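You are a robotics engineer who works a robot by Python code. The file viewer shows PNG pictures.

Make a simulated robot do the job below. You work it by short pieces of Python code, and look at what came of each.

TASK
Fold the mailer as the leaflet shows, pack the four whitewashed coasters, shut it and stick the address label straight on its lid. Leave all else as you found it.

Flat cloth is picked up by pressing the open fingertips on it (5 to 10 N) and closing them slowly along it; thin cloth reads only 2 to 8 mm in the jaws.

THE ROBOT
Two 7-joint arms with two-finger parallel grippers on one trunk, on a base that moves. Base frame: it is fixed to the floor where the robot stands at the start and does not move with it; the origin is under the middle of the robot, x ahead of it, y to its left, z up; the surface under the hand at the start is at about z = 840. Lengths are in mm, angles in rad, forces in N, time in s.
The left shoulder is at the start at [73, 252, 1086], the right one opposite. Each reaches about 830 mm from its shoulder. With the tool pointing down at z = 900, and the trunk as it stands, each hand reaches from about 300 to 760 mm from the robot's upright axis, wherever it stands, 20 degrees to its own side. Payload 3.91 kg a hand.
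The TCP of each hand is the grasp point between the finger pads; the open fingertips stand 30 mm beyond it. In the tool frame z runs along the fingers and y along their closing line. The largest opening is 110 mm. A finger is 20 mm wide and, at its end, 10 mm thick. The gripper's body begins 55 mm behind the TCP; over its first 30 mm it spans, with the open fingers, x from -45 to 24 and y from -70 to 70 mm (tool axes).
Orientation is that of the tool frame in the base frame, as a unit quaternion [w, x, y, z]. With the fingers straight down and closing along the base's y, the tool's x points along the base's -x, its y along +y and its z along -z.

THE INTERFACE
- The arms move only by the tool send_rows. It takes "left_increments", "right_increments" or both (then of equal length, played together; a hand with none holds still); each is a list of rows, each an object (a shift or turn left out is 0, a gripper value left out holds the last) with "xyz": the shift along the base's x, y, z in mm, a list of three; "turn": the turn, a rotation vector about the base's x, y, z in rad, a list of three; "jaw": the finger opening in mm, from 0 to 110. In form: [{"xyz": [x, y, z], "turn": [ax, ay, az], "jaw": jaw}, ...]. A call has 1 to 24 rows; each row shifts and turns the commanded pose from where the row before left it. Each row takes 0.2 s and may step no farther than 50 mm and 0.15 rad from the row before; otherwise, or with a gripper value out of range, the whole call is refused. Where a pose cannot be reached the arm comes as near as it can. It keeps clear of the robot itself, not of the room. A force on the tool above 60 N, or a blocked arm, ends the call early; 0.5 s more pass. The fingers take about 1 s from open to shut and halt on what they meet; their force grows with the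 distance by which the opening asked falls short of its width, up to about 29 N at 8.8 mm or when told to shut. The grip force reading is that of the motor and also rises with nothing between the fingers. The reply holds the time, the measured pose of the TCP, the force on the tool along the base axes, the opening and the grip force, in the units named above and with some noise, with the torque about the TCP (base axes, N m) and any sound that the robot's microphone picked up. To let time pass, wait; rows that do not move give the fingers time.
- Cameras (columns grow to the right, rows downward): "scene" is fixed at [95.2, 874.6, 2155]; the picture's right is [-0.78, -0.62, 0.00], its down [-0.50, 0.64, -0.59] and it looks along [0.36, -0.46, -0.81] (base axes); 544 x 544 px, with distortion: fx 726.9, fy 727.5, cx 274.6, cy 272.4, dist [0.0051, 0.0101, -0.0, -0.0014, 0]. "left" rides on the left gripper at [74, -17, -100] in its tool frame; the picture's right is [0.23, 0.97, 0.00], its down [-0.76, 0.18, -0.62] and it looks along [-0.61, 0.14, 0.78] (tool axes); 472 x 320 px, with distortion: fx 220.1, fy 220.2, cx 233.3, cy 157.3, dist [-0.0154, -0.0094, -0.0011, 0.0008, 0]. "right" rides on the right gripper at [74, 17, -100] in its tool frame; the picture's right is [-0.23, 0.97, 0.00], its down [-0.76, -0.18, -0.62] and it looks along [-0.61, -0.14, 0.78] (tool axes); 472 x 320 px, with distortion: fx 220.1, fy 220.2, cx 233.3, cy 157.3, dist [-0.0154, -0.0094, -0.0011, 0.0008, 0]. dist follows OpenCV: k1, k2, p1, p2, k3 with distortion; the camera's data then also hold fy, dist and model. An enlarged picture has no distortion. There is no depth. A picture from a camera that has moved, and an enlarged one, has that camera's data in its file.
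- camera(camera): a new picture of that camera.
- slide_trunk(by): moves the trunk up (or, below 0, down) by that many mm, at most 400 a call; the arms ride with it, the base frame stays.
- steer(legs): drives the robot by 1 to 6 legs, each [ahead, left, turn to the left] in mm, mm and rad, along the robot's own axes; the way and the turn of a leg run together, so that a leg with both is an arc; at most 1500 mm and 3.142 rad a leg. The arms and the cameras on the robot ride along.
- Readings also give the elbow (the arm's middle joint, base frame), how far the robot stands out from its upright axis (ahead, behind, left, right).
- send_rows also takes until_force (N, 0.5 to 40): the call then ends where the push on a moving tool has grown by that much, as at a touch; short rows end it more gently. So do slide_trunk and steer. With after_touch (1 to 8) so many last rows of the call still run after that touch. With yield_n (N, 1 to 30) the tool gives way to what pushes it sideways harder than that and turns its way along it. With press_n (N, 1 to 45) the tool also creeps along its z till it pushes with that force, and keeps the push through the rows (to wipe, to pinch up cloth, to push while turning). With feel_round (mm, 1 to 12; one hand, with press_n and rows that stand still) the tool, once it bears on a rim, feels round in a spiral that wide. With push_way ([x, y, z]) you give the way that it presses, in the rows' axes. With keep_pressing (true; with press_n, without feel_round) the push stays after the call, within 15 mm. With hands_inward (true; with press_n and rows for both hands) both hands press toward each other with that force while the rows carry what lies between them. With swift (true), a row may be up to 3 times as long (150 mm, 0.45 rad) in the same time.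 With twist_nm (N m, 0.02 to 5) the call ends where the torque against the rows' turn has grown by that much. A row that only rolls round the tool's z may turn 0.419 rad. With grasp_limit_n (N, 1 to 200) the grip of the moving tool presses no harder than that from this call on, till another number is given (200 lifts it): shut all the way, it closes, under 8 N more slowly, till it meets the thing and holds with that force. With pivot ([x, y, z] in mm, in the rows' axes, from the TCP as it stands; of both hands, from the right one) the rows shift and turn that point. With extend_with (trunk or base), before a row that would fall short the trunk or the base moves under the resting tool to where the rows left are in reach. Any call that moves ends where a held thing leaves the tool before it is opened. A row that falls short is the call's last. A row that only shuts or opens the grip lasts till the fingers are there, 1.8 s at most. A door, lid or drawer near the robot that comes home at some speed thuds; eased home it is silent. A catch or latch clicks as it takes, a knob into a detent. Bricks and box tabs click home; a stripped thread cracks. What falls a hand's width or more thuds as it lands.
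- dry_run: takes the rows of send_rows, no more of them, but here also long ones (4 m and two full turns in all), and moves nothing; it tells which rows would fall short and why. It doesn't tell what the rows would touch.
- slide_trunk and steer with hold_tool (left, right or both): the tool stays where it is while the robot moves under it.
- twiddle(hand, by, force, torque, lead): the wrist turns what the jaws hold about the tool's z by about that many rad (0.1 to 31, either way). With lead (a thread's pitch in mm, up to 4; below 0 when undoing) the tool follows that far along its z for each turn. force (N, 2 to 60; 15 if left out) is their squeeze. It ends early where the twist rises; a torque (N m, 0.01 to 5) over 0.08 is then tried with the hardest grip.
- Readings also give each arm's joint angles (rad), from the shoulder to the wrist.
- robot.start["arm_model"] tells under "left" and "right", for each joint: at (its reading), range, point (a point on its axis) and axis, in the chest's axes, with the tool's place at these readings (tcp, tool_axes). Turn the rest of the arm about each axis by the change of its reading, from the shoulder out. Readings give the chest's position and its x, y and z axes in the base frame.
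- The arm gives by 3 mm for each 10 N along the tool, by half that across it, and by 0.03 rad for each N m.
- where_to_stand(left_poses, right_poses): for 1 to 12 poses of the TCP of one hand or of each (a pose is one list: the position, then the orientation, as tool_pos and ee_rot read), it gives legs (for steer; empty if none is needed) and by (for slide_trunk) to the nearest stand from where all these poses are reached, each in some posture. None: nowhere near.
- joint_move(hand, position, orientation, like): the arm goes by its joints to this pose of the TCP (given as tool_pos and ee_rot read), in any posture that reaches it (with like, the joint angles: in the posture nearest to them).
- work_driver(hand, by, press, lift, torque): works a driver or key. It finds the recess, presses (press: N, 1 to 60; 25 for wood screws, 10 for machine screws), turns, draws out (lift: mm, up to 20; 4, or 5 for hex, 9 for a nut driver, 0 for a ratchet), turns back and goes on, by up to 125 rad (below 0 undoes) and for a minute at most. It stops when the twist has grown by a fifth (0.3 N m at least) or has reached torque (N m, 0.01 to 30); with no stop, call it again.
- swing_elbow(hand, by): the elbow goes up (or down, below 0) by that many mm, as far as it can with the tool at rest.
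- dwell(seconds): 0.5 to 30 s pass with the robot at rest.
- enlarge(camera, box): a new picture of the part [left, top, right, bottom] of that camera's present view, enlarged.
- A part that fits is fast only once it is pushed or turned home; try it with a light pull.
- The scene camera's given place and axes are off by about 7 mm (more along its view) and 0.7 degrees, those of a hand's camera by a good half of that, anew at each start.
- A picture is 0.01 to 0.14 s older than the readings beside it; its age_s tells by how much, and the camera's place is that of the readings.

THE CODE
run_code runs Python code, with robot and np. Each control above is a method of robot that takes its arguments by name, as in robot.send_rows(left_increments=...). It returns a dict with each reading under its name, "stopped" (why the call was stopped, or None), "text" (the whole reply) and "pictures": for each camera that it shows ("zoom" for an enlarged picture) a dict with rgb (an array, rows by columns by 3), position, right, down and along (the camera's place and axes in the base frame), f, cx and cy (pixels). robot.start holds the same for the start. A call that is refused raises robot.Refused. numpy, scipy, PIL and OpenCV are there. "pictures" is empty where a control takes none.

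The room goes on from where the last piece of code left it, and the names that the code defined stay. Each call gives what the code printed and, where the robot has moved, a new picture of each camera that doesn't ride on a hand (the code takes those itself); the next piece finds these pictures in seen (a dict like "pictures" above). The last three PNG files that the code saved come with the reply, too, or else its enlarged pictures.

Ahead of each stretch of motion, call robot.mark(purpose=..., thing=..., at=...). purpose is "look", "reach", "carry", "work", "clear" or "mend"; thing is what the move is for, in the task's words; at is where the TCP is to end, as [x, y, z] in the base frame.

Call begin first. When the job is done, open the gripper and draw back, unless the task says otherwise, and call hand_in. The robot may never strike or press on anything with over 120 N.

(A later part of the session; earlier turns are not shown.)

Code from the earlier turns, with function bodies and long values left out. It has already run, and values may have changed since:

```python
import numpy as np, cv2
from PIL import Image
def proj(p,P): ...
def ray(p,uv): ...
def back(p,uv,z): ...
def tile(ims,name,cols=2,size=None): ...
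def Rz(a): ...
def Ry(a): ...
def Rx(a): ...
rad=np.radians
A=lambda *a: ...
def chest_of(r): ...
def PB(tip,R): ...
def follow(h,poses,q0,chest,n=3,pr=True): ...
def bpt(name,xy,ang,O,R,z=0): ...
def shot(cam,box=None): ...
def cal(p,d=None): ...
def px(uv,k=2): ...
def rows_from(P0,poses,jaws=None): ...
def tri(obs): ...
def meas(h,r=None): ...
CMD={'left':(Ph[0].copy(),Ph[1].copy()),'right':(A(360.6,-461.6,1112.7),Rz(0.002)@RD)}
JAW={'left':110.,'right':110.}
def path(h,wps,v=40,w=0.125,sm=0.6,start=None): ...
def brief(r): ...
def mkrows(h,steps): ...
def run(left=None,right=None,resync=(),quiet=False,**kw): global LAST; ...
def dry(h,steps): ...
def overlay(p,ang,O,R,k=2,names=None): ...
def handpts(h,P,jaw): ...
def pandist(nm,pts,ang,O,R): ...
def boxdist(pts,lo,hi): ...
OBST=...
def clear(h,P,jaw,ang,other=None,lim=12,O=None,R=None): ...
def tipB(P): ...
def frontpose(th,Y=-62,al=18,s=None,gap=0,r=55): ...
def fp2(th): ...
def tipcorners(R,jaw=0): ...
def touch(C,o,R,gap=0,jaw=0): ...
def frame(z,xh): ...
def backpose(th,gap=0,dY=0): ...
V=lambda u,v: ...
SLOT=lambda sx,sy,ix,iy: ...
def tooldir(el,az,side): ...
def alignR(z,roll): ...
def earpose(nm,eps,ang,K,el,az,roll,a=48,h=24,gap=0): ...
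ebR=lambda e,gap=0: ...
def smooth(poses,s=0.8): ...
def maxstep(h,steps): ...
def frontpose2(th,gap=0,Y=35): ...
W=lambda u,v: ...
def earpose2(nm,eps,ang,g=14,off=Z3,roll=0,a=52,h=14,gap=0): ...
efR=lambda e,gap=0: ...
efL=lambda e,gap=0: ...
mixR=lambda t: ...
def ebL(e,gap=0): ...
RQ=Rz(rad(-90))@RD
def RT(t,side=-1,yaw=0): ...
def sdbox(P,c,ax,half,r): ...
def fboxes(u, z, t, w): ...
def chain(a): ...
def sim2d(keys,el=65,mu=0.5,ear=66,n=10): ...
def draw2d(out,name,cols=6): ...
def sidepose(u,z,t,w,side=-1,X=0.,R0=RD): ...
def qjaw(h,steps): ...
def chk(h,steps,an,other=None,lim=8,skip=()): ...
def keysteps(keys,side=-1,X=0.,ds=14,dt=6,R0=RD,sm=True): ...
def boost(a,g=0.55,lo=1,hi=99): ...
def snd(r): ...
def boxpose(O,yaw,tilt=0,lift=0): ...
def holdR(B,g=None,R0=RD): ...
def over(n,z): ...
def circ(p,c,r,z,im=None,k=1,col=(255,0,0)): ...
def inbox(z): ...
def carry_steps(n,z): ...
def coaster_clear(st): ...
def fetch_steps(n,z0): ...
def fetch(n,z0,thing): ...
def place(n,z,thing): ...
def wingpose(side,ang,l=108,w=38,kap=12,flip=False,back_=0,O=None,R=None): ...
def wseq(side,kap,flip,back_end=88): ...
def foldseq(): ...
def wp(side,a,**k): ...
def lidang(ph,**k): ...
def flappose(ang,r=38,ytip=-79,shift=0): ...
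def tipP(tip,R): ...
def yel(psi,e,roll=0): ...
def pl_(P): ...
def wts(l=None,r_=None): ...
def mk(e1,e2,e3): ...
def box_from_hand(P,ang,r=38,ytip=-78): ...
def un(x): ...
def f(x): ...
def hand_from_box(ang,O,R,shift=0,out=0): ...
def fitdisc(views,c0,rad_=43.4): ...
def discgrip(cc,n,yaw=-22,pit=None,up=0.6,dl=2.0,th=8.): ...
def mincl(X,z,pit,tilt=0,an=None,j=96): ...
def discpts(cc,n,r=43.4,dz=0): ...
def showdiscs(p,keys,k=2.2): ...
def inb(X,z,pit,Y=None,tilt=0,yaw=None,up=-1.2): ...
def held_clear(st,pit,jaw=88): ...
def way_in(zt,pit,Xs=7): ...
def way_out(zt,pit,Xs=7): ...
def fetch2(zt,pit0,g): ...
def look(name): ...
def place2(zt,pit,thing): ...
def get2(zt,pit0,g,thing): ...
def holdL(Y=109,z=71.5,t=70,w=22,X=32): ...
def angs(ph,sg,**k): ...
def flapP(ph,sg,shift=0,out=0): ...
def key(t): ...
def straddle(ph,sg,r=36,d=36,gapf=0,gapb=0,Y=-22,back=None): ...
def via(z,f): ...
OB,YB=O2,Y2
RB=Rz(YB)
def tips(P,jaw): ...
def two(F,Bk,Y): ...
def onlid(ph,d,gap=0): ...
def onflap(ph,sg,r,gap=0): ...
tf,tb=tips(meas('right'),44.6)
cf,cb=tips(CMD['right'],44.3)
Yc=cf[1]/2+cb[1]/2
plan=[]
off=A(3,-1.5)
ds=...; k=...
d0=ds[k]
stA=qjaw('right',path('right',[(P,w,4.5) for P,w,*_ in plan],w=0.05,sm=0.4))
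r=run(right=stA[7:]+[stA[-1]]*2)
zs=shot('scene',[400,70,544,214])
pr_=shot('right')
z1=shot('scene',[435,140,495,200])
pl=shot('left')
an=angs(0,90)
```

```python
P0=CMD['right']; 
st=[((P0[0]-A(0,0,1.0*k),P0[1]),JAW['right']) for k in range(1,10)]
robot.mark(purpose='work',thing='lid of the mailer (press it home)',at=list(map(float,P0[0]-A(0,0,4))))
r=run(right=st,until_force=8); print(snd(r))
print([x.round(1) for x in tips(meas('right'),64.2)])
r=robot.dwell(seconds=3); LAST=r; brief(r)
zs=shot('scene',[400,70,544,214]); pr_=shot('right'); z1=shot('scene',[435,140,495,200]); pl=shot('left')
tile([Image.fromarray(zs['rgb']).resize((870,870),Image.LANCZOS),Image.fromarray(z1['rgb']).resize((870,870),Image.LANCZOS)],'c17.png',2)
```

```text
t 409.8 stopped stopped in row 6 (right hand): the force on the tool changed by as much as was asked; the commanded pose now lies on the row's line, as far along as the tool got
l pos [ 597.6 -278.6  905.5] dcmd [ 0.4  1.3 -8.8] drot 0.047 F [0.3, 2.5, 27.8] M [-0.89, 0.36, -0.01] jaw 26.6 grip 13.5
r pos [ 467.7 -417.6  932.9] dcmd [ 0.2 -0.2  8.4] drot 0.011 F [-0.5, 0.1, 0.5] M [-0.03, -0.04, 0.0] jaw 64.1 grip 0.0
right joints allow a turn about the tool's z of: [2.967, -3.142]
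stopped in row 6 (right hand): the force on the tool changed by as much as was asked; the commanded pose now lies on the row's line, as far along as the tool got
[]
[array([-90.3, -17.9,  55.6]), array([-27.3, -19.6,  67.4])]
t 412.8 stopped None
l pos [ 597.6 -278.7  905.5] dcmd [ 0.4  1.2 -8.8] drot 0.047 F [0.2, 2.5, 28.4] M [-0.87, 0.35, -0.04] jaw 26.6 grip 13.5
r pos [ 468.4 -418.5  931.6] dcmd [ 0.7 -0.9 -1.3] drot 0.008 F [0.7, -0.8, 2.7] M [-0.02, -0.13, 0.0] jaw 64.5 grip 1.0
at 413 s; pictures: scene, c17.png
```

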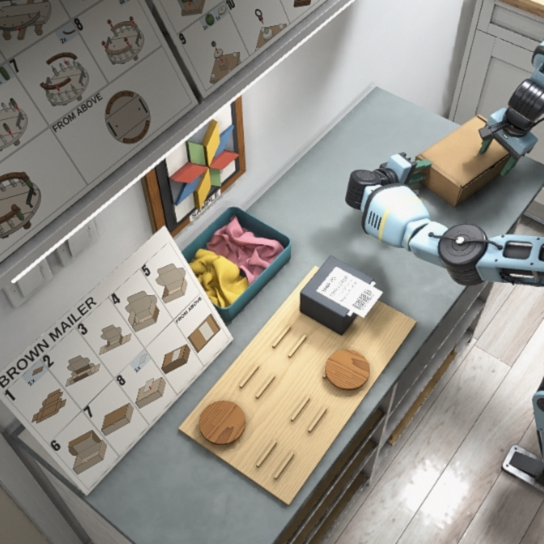

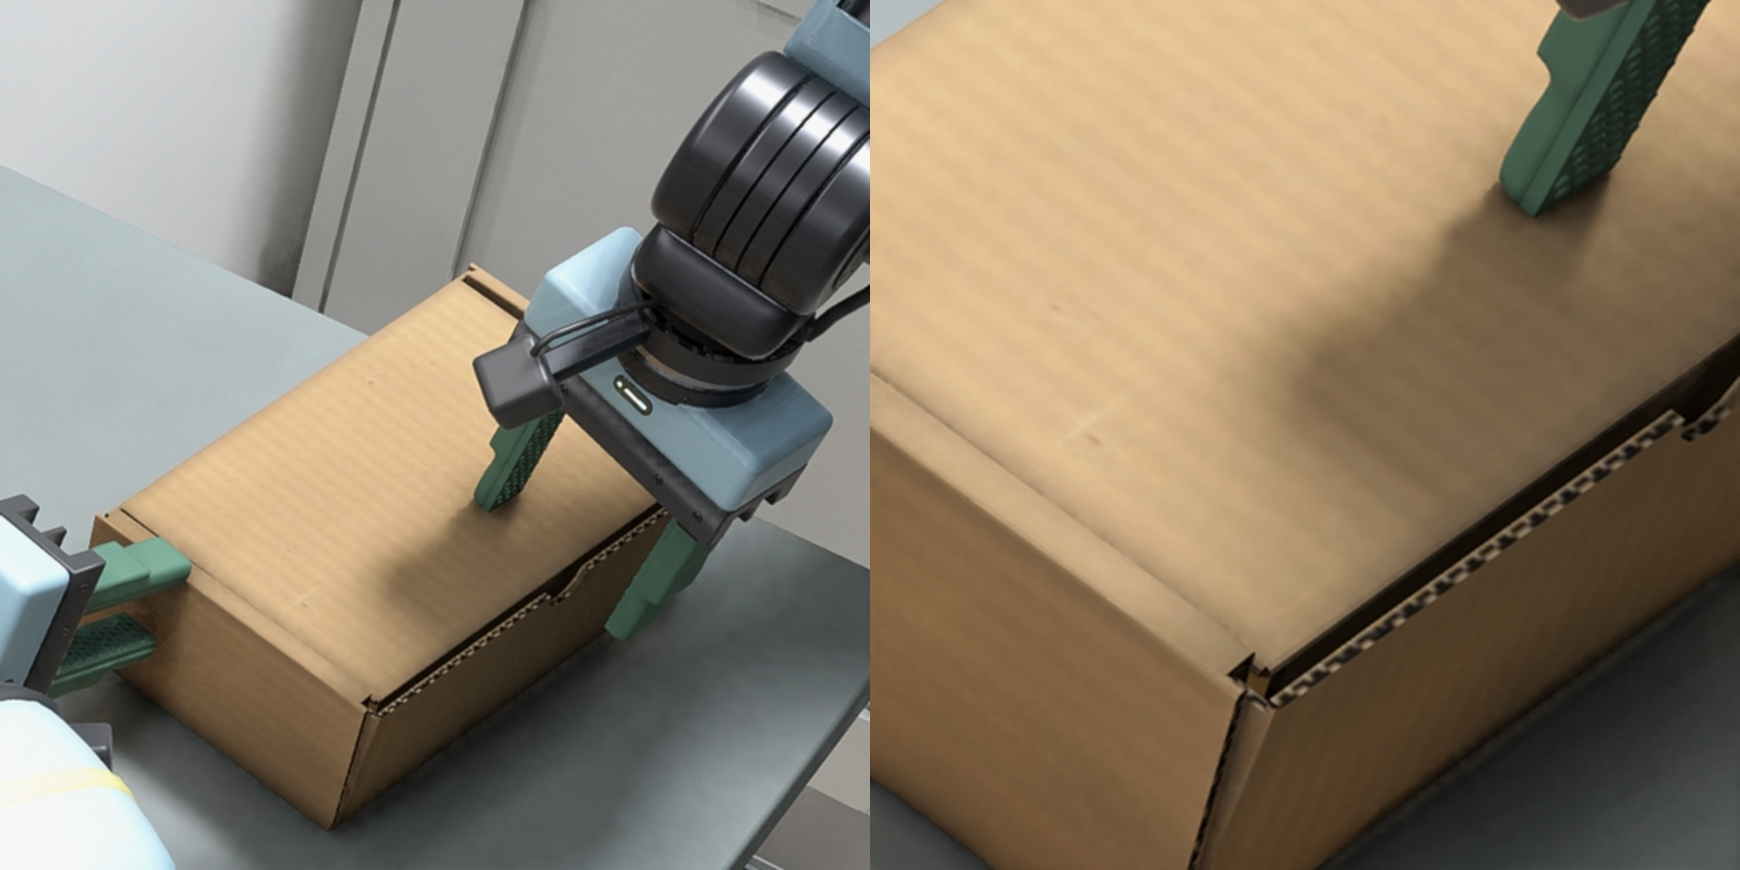

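```python
Zl=shot('scene',[295,245,395,345]); Zf=shot('scene',[120,300,235,415]); Zf2=shot('scene',[180,305,228,353])
Image.fromarray(Zl['rgb']).resize((1360,1360),Image.LANCZOS).save('c18.png')
tile([Image.fromarray(Zf['rgb']).resize((940,940),Image.LANCZOS),Image.fromarray(Zf2['rgb']).resize((940,940),Image.LANCZOS)],'c19.png',2)
print(LAST['text'])
print(OBST)
```

```text
t: 412.8
left_tool_pos: [597.6, -278.7, 905.5]
left_ee_rot: [-0.068, 0.103, 0.799, -0.588]
left_contact_force: [0.2, 2.5, 28.4]
left_mean force: [0.06, 1.69, 28.49]
left_still pressing with: 28
left_moment: [-0.87, 0.35, -0.04]
left_gripper_width: 26.6
left_finger_force: 13.5
left_joint angles: [1.555, 0.305, -1.237, 0.695, 2.447, -1.414, -0.169]
left_elbow: [356.2, -31.6, 1036.3]
right_tool_pos: [468.4, -418.5, 931.6]
right_ee_rot: [0.069, 0.784, 0.614, 0.056]
right_contact_force: [0.7, -0.8, 2.7]
right_mean force: [0.99, -0.29, 2.33]
right_moment: [-0.02, -0.13, 0.0]
right_gripper_width: 64.5
right_finger_force: 1.0
right_joint angles: [2.381, 0.274, -2.159, 1.876, -1.515, 1.052, 0.202]
right_elbow: [371.6, -669.6, 1269.2]
trunk travel left (down, up): [-424.0, 90.0]
robot x, y, heading: [2.5, -356.2, 0.013]
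stands out: [692.0, 282.0, 398.0, 387.0]
chest position: [37.0, -356.5, 1172.3]
chest axes: [[0.913, 0.0115, -0.4077], [-0.0126, 0.9999, 0.0], [0.4077, 0.0052, 0.9131]]
{'counter': (array([ 359., -555.,    0.]), array([900. , 760. , 840.5])), 'disp': (array([455.,  55., 840.]), array([612., 180., 927.])), 'wall': (array([  880., -2000.,     0.]), array([1000., 2000., 3000.]))}
at 413 s; pictures: c18.png, c19.png
```

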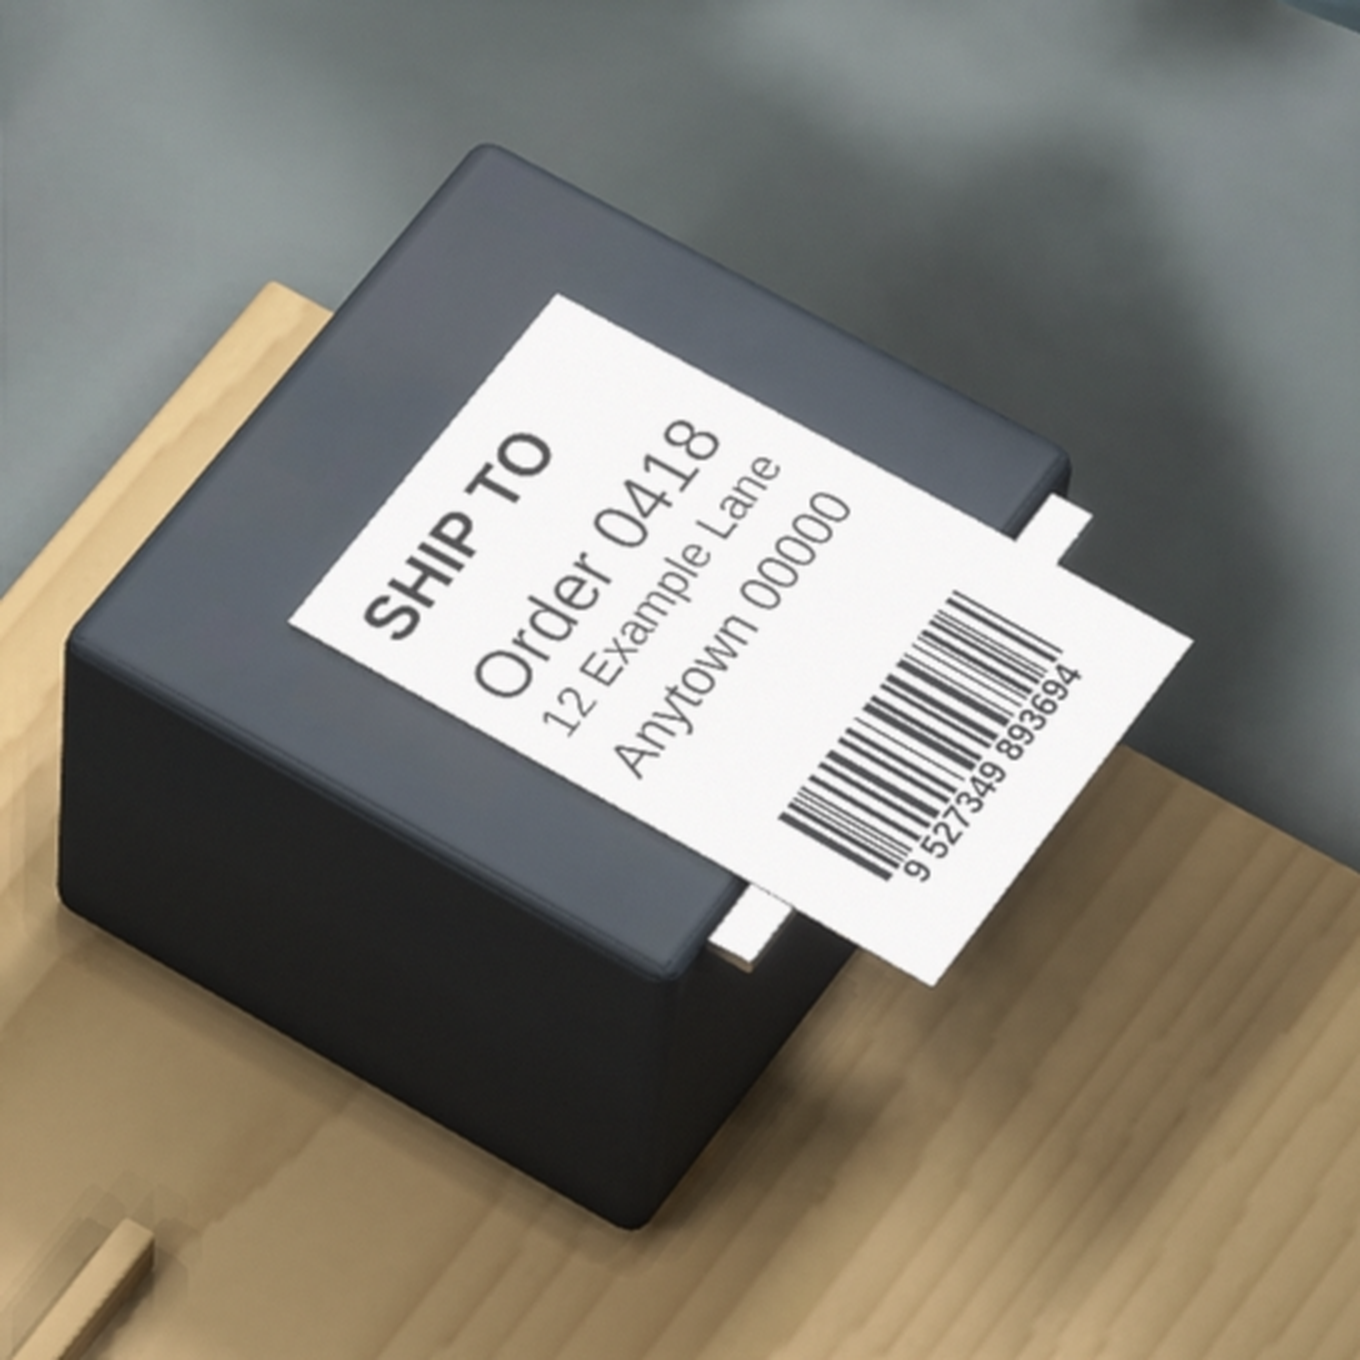

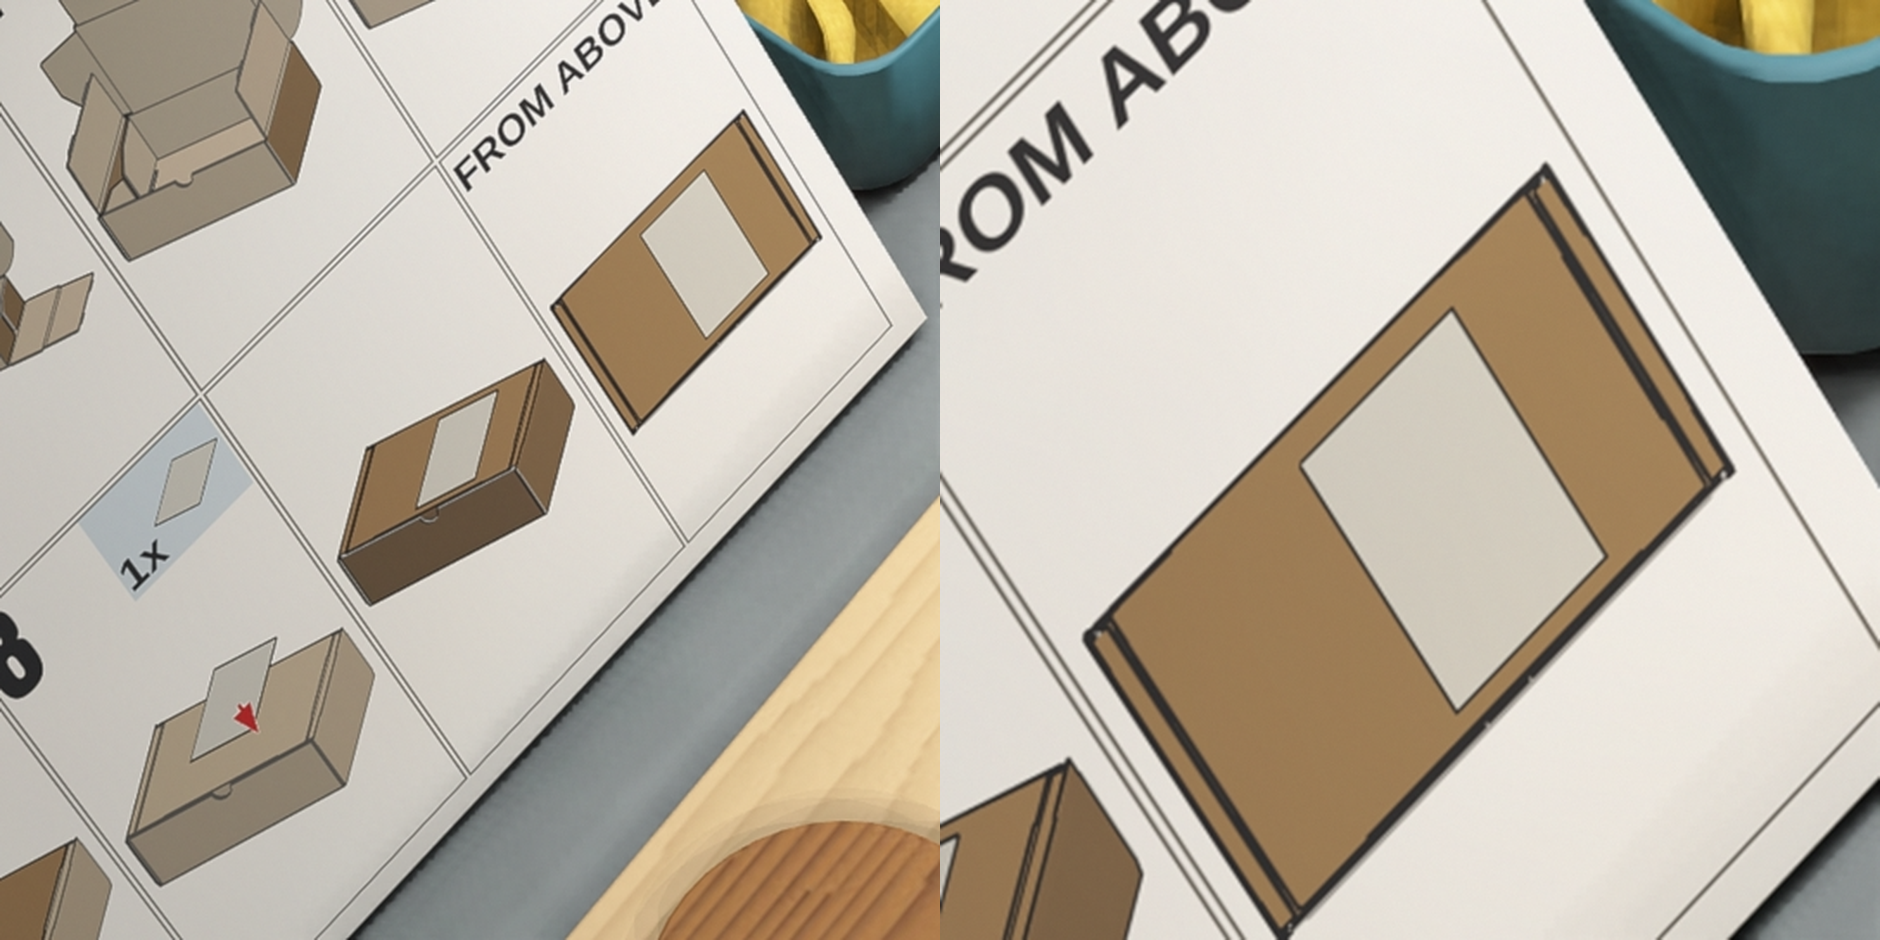

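```python
import cv2
Hm=cv2.getPerspectiveTransform(np.float32([(1088,637),(1546,166),(1733,470),(1283,938)]),np.float32([(69.8,113.2),(69.8,-113.2),(-69.8,-113.2),(-69.8,113.2)]))
q=cv2.perspectiveTransform(np.float32([[(1300,465),(1452,308),(1607,556),(1457,712)]]),Hm)[0]; print(q.round(1),q.mean(0))
print([np.round(j['range'],2) for j in (robot.start['arm_model']['left']['joints'] if 'joints' in robot.start['arm_model']['left'] else [])] or robot.start['arm_model']['left'])
cs=[(932,987),(1193,641),(557,293),(288,621)]
for z in (922,925,928):
    W=np.array([back(cal(Zl),px(c,2.5),z) for c in cs]); print(z,W.round(1).tolist(),[round(float(np.linalg.norm(W[i]-W[(i+1)%4])),1) for i in range(4)])
```

```text
[[ 57.1  17.7]
 [ 57.2 -57.8]
 [-57.1 -57.9]
 [-57.1  17.6]] [  0.0352 -20.1048]
{'at': [0.15778, 2.24589, 0.70703, 1.7469, 2.22337, -1.65632, 0.56845], 'range': [[-1.15192, 2.96706], [-0.40143, 2.56563], [-2.56563, 2.56563], [0.03491, 2.51327], [-2.86234, 2.86234], [-2.00713, 2.00713], [-3.00197, 3.00197]], 'point': [[20.0, 182.0, 0.0], [20.0, 252.0, 0.0], [10.2, 329.9, 61.6], [7.4, 499.6, 224.0], [74.7, 467.8, 294.9], [216.3, 355.8, 399.9], [244.5, 355.8, 352.6]], 'axis': [[0.0, -1.0, 0.0], [0.9876, 0.0, 0.1572], [0.0982, -0.7807, -0.6172], [0.7348, 0.4751, -0.484], [-0.678, 0.5364, -0.5026], [-0.4627, -0.8427, -0.2752], [-0.5112, 0.0, 0.8594]], 'slides': [False, False, False, False, False, False, False], 'tcp': [313.5, 355.8, 236.6], 'tool_axes': [[-0.8594, 0.0001, -0.5112], [0.0, 1.0, 0.0], [0.5112, 0.0, -0.8594]]}
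922 [[[461.7, 148.3, 922.0]], [[465.9, 72.8, 922.0]], [[578.9, 78.8, 922.0]], [[574.7, 154.1, 922.0]]] [75.6, 113.2, 75.5, 113.1]
925 [[[460.8, 150.1, 925.0]], [[465.0, 74.8, 925.0]], [[577.7, 80.7, 925.0]], [[573.5, 155.9, 925.0]]] [75.4, 112.9, 75.3, 112.8]
928 [[[459.9, 151.9, 928.0]], [[464.1, 76.7, 928.0]], [[576.6, 82.7, 928.0]], [[572.4, 157.7, 928.0]]] [75.2, 112.6, 75.1, 112.6]
at 413 s; pictures: none, as the robot has not moved
```

```python
def RH(yaw,pitch=0,roll=0):
    "tool pointing along yaw, pitched down, closing line upright (tool y down)"
    R0=np.c_[A(0,-1,0),A(0,0,-1),A(1,0,0)]
    return Rz(rad(yaw))@Ry(rad(pitch))@Rx(rad(roll))@R0
print(np.linalg.det(RH(0)))
ch=chest_of(LAST); q0=LAST['left_joint angles']; Pl=meas('left')
LN=A(462.9,112.4,925); yl=3.15; ul=A(np.cos(rad(yl)),np.sin(rad(yl)),0)
G=tipP(LN+19*ul,RH(yl)); PG=tipP(LN-35*ul,RH(yl))
u=RB@A(0,1,0)
W1=(Pl[0]+A(0,0,25)+25*u,Pl[1])
W2=(A(520,-170,985),RH(-70,15)); W3=(A(420,-20,975),RH(-25,8))
PL=tipP(OB+RB@A(-38,-20,84),RH(np.degrees(YB),8))
UPG=tipP(LN-10*ul+A(0,0,50),RH(yl)); MID=tipP(A(490,-150,985),RH(-5,4)); PLH=(PL[0]+A(0,0,45),PL[1])
qs=follow('left',[W1,W2,W3,PG,G,UPG,MID,PLH,PL,(PL[0]-RB@A(45,0,0),PL[1])],q0,ch,n=4)
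print(wts([PG,G,PL]))
sv=CMD['left']; CMD['left']=Pl
print(robot.dry_run(left_increments=rows_from(Pl,[W1,W2,W3,PG,G,UPG,MID,PLH,PL],[None]*9))['text']); CMD['left']=sv
```

```text
1.0
l [ 603. -254.  930.] err 0.0 0.00 [ 1.47  0.28 -0.81  0.71  2.08 -1.57 -0.05] elbow [ 344.  -28. 1020.] wrist [647. -78. 987.]
l [ 520. -170.  985.] err 0.0 0.00 [ 0.84  0.7  -0.33  1.83  1.79 -1.    0.68] elbow [182. 105. 939.] wrist [ 457.    2. 1034.]
l [420. -20. 975.] err 0.0 0.00 [-0.02  0.56  0.39  2.35  1.24 -0.62  1.08] elbow [-42.  80. 902.] wrist [ 249.   59. 1001.]
l [398. 109. 925.] err 0.0 0.00 [-0.12  0.33  0.52  2.18  1.2  -0.27  0.92] elbow [-87.  17. 886.] wrist [208.  98. 925.]
l [452. 112. 925.] err 0.0 0.00 [ 0.08  0.33  0.47  2.07  1.04 -0.34  1.02] elbow [-28.  17. 863.] wrist [262. 101. 925.]
l [423. 110. 975.] err 0.0 0.00 [ 0.03  0.32  0.58  2.25  0.95 -0.48  1.19] elbow [-43.  15. 867.] wrist [233. 100. 975.]
l [ 460. -147.  987.] err 0.0 0.00 [ 0.22  0.07 -0.15  2.45 -0.09 -0.75  1.68] elbow [ 16. -86. 832.] wrist [ 271. -131. 1000.]
l [ 464. -418.  975.] err 0.0 0.00 [ 0.64 -0.07 -0.96  2.02 -0.8  -1.09  2.31] elbow [ 141. -151.  846.] wrist [ 280. -379. 1001.]
l [ 464. -418.  930.] err 0.0 0.00 [ 0.56 -0.05 -0.94  1.94 -0.88 -0.96  2.4 ] elbow [ 116. -145.  839.] wrist [ 280. -379.  956.]
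l [ 420. -409.  930.] err 0.0 0.00 [ 0.43 -0.03 -0.97  2.05 -0.96 -0.96  2.37] elbow [  72. -139.  832.] wrist [ 236. -369.  956.]
legs: []; by: 0.0
every row is in reach
at 413 s; pictures: scene
```

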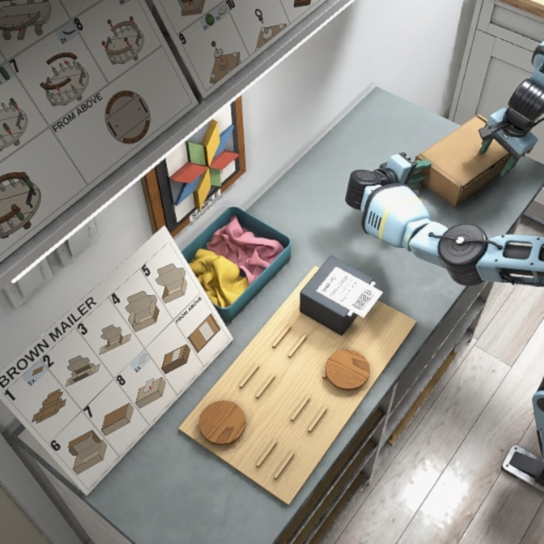

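```python
Pl=meas('left'); CMD['left']=(Pl[0]-A(0,0,10),CMD['left'][1])
W1=(Pl[0]+A(0,0,28)+14*u,CMD['left'][1])
W2=(A(520,-170,985),RH(-70,15)); W3=(A(420,-10,975),RH(-22,6))
PG=tipP(LN-38*ul+A(0,0,16),RH(yl))
stL=qjaw('left',path('left',[(W1,22,16),(W2,26,38),(W3,26,42),(PG,26,32)],w=0.125,sm=0.8))
dry('left',stL); print(maxstep('left',stL) if True else '')
chk('left',stL,angs(0,90),other=[(meas('right'),64)],lim=15)
```

```text
left 21 rows: every row is in reach
(np.float64(30.3), np.float64(0.12), 21)
l 0 [ 32. 118.  48.] 22 {'f:lid': 7.9, 'f:ebL': 0.8, 'f:wL': 7.8, 'f:sL': -1.2, 'f:tL': 0.6, 'f:iL': 3.1}
l 1 [ 32. 122.  58.] 22 {'f:lid': 14.0, 'f:ebL': 7.8, 'f:wL': 14.0, 'f:sL': 3.4, 'f:tL': 3.4, 'f:iL': 9.2}
at 413 s; pictures: scene
```

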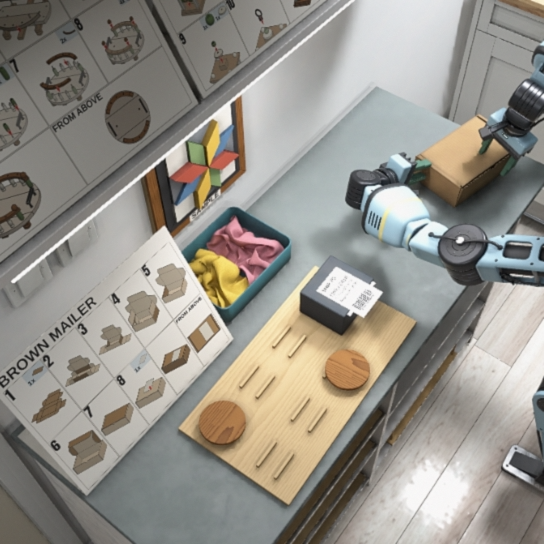

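```python
W0=(Pl[0]+A(0,0,12),CMD['left'][1]); W1=(Pl[0]+A(0,0,36)+22*u,CMD['left'][1])
stL=qjaw('left',path('left',[(W0,22,9),(W1,22,22),(W2,26,38),(W3,26,42),(PG,26,32)],w=0.125,sm=0.7))
print([ (RB.T@(P[0]-CMD['left'][0])).round(1).tolist() for P,j in stL[:5]], len(stL))
d=robot.dry_run(left_increments=mkrows('left',stL[:24]))['text']; print(d)
if 'every row is in reach' in d:
    robot.mark(purpose='reach',thing='address label',at=list(map(float,G[0])))
    r=run(left=stL,resync=('left',)); print(r['left_elbow'],r['left_joint angles'])
    pl=shot('left'); zl=shot('left',[100,60,340,220]); Zl2=shot('scene',[295,245,435,385]); zs=shot('scene',[400,70,544,214])
    tile([pl['rgb'],zl['rgb']],'c20.png',2,2); tile([Zl2['rgb'],zs['rgb']],'c21.png',2,1.7)
```

```text
[[0.0, 0.0, 2.8], [-0.0, 0.1, 9.6], [-0.0, 1.6, 18.8], [-0.5, 9.1, 30.9], [-5.7, 22.0, 44.2]] 22
every row is in reach
t 417.9 stopped None
l pos [394.4 108.7 935.3] dcmd [-0.6  0.  -5.7] drot 0.003 F [0.3, 0.2, -0.3] M [0.0, -0.02, 0.01] jaw 26.3 grip 0.1
r pos [ 468.2 -418.6  931. ] dcmd [ 0.5 -1.  -1.9] drot 0.010 F [-0.7, -0.1, 5.8] M [-0.05, -0.14, -0.03] jaw 64.3 grip 0.1
left joints allow a turn about the tool's z of: [3.84, -3.491]
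[-101.2, 114.9, 968.0] [-0.351, 0.695, 0.419, 2.22, 2.208, 0.182, 0.143]
at 418 s; pictures: scene, c20.png, c21.png
```

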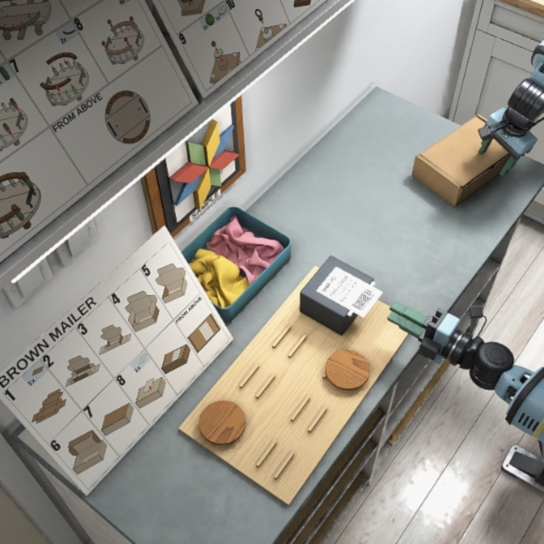

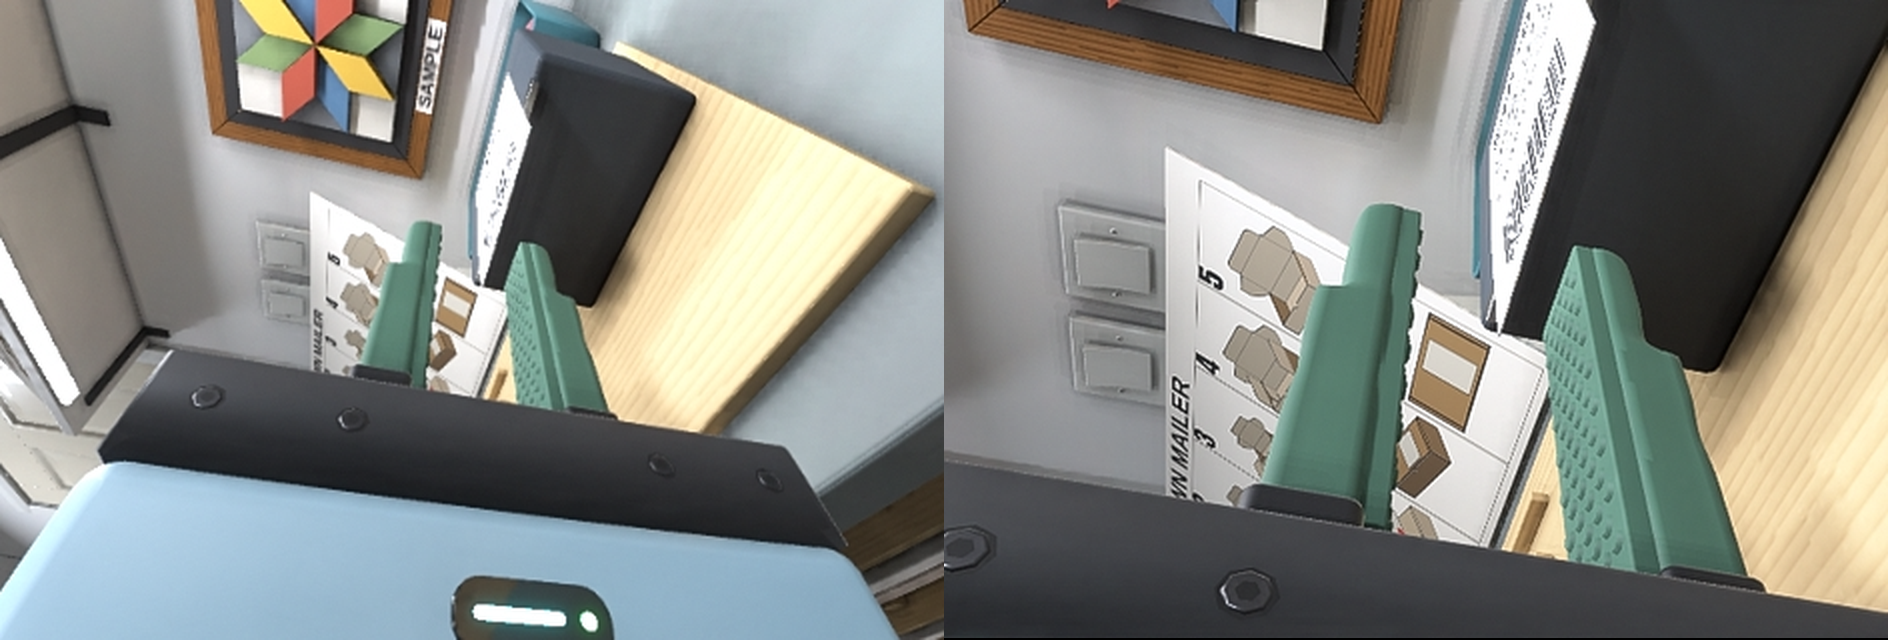

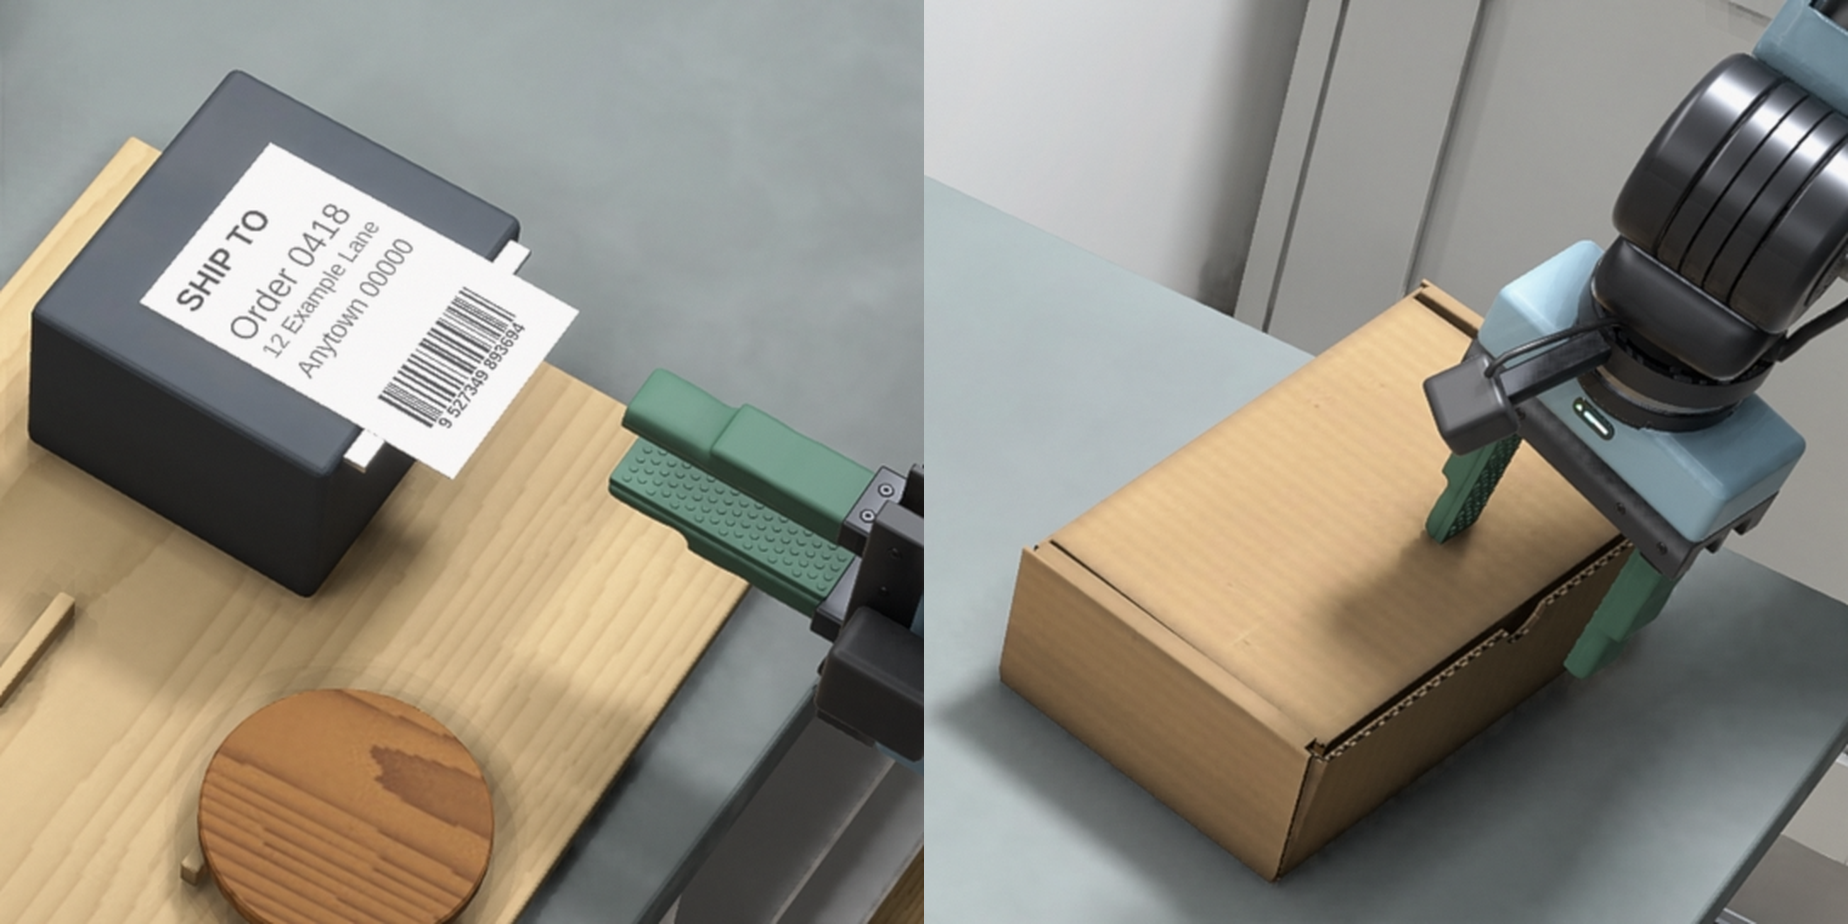

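```python
za=shot('left',[215,20,305,81]); zb=shot('left',[205,100,295,161])
tile([za['rgb'],zb['rgb']],'c22.png',2,2)
```

```text
at 418 s; pictures: c22.png
```

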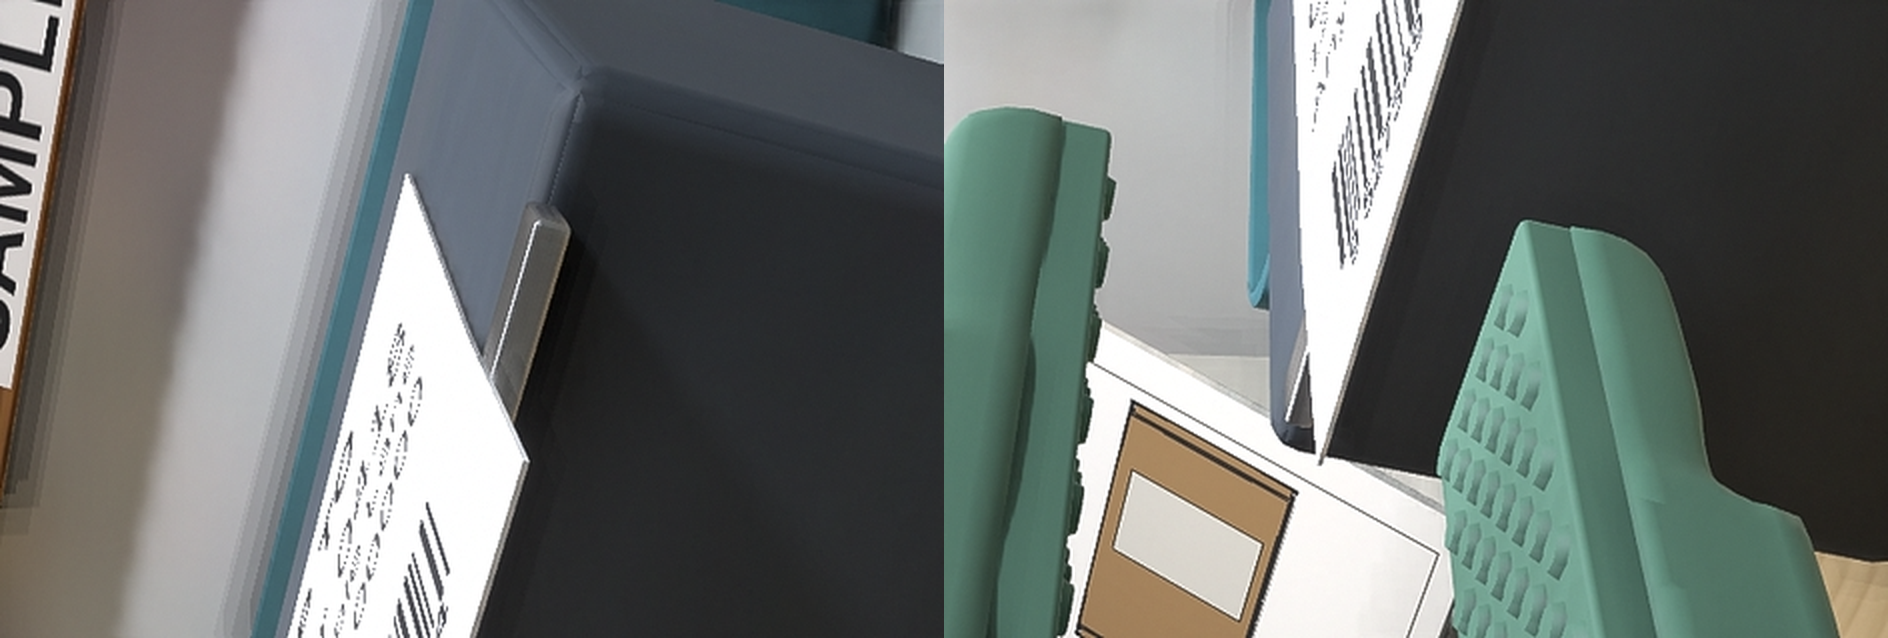

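```python
cNL=tri([(zb,px((1319-944,463))),(Zl,px((932,987),2.5))]); cNR=tri([(za,px((525,461))),(Zl,px((1193,641),2.5))]); cFR=tri([(za,px((406,174))),(Zl,px((557,293),2.5))])
for c in (cNL,cNR,cFR): print(c[0].round(1),c[1])
print(np.linalg.norm(cNL[0]-cNR[0]),np.linalg.norm(cNR[0]-cFR[0]), np.degrees(np.arctan2(*(cFR[0]-cNR[0])[[1,0]])))
# fingertips as a check of both cameras
P=meas('left'); w=26.3
for nm,pt in (('upper near',(10,-w/2,30)),('lower near',(10,w/2,30)),('lower far',(-10,w/2,30)),('upper far',(-10,-w/2,30))):
    X=P[0]+P[1]@A(*pt); print(nm,X.round(1),((proj(cal(zb),X)[0]+.5)*2+[944,0]).round(0),((proj(cal(Zl2),X)[0]+.5)*1.7).round(0))
print(back(cal(Zl),px((750,963),2.5),922.5),back(cal(Zl),px((1092,515),2.5),922.5))
```

```text
[460.  150.7 923.3] [1.8, 1.8]
[464.3  76.1 923.6] [2.1, 2.1]
[577.1  82.7 924.3] [2.1, 2.1]
74.72707876908989 112.89562441991063 3.3185769028968144
upper near [424.9 100.3 948.4] [1126.   91.] [654. 390.]
lower near [424.9 100.4 922.1] [1523.  178.] [643. 439.]
lower far [423.8 120.4 922.2] [1436.  427.] [610. 484.]
upper far [423.8 120.3 948.5] [1068.  353.] [621. 436.]
[[484.8451 161.6747 922.5   ]] [[490.5717  63.0951 922.5   ]]
at 418 s; pictures: none, as the robot has not moved
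```

```python
def zat(p,uv,xy):
    q=cal(p); d=ray(q,uv)[0]; t=np.dot(xy-q['position'][:2],d[:2])/np.dot(d[:2],d[:2]); return q['position']+t*d
print(zat(zb,px((1319-944,463)),cNL[0][:2]).round(1),zat(za,px((525,461)),cNR[0][:2]).round(1),zat(za,px((406,174)),cFR[0][:2]).round(1))
yl=3.25; ul=A(np.cos(rad(yl)),np.sin(rad(yl)),0); LN=A(462.3,113.2,923.8)
G=tipP(LN+18*ul,RH(yl)); G0=tipP(LN-8*ul,RH(yl))
st=qjaw('left',path('left',[(G0,16,14),(G,16,10)],sm=0.5))
d=robot.dry_run(left_increments=mkrows('left',st))['text']; print(d)
if 'every row is in reach' in d:
    r=run(left=st)
    zc=shot('left',[185,85,305,166]); Zl3=shot('scene',[340,275,420,355])
    tile([Image.fromarray(zc['rgb']).resize((944,638),Image.LANCZOS),Image.fromarray(Zl3['rgb']).resize((816,816),Image.LANCZOS)],'c23.png',2)
```

```text
[459.1 152.  922.2] [463.9  77.7 922.3] [576.7  84.3 923. ]
every row is in reach
t 419.8 stopped None
l pos [449.1 113.4 923.1] dcmd [-1.2  0.9 -0.7] drot 0.001 F [0.2, -0.3, 0.2] M [-0.02, 0.01, 0.0] jaw 16.0 grip 0.0
r pos [ 468.2 -418.6  931. ] dcmd [ 0.5 -1.  -1.9] drot 0.010 F [-2.3, -0.4, 5.2] M [-0.06, -0.16, -0.01] jaw 64.3 grip 0.0
left joints allow a turn about the tool's z of: [3.84, -3.491]
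at 420 s; pictures: scene, c23.png
```

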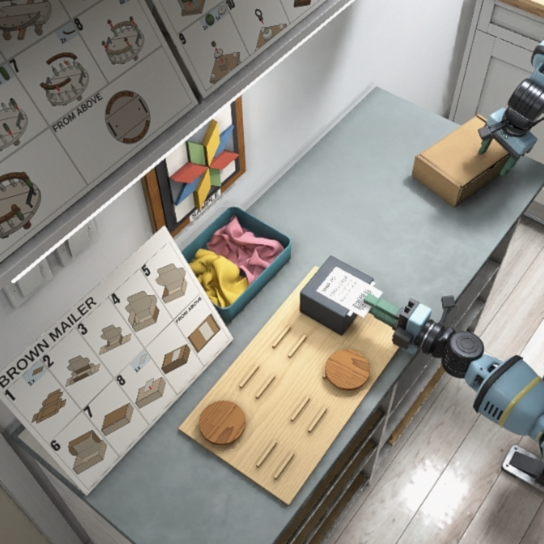

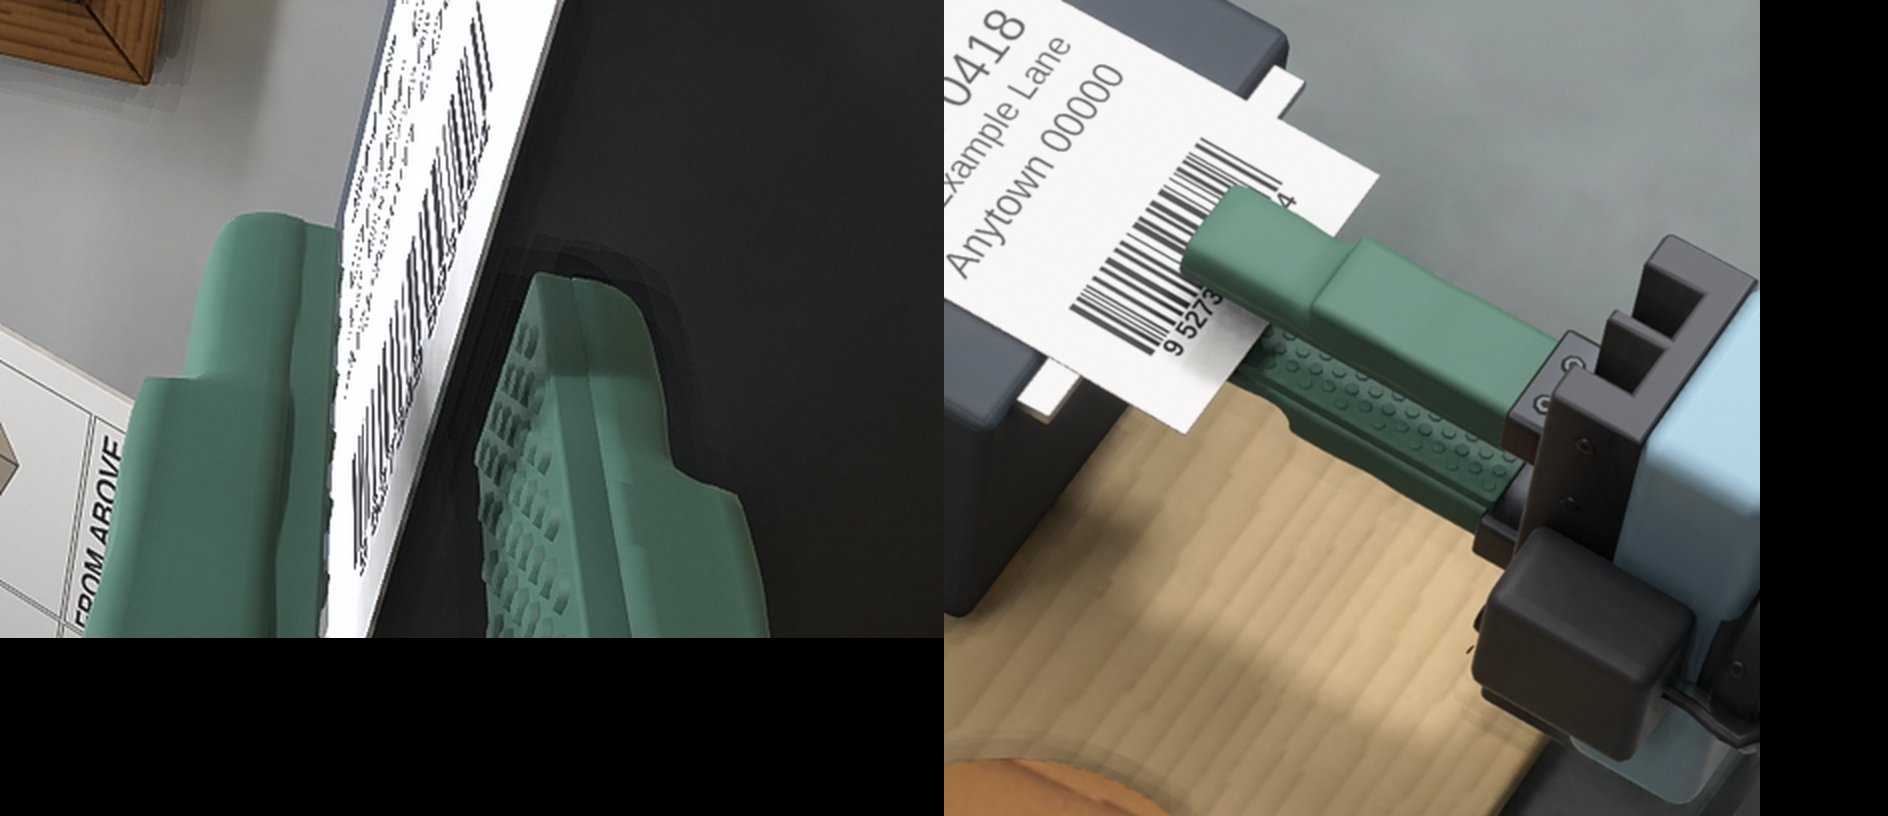

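```python
P=meas('left')
for uv in [(562,5),(470,290),(372,632)]:
    q=cal(zc); d=ray(q,px(uv))[0]; o=P[1].T@(q['position']-P[0]); dt=P[1].T@d; t=(13-o[2])/dt[2]; print((o+t*dt).round(1))
r=run(left=[(CMD['left'],6.0),(CMD['left'],0.0),(CMD['left'],0.0)]); print(snd(r))
zc=shot('left',[185,40,335,141]); Zl3=shot('scene',[300,245,420,365])
tile([Image.fromarray(zc['rgb']).resize((944,638),Image.LANCZOS),Image.fromarray(Zl3['rgb']).resize((816,816),Image.LANCZOS)],'c24.png',2)
```

```text
[37.4  0.3 13. ]
[15.  -0.1 13. ]
[-19.6   0.3  13. ]
t 420.7 stopped None
l pos [451.1 113.6 924.8] dcmd [0.8 1.1 1. ] drot 0.001 F [-1.3, -2.0, 0.6] M [-0.01, -0.06, 0.05] jaw 0.2 grip 28.2
r pos [ 468.2 -418.6  931. ] dcmd [ 0.5 -1.  -1.9] drot 0.008 F [-0.6, -0.7, 4.3] M [-0.02, -0.14, -0.04] jaw 64.3 grip 0.1
left joints allow a turn about the tool's z of: [3.84, -3.491]
[]
at 421 s; pictures: scene, c24.png
```

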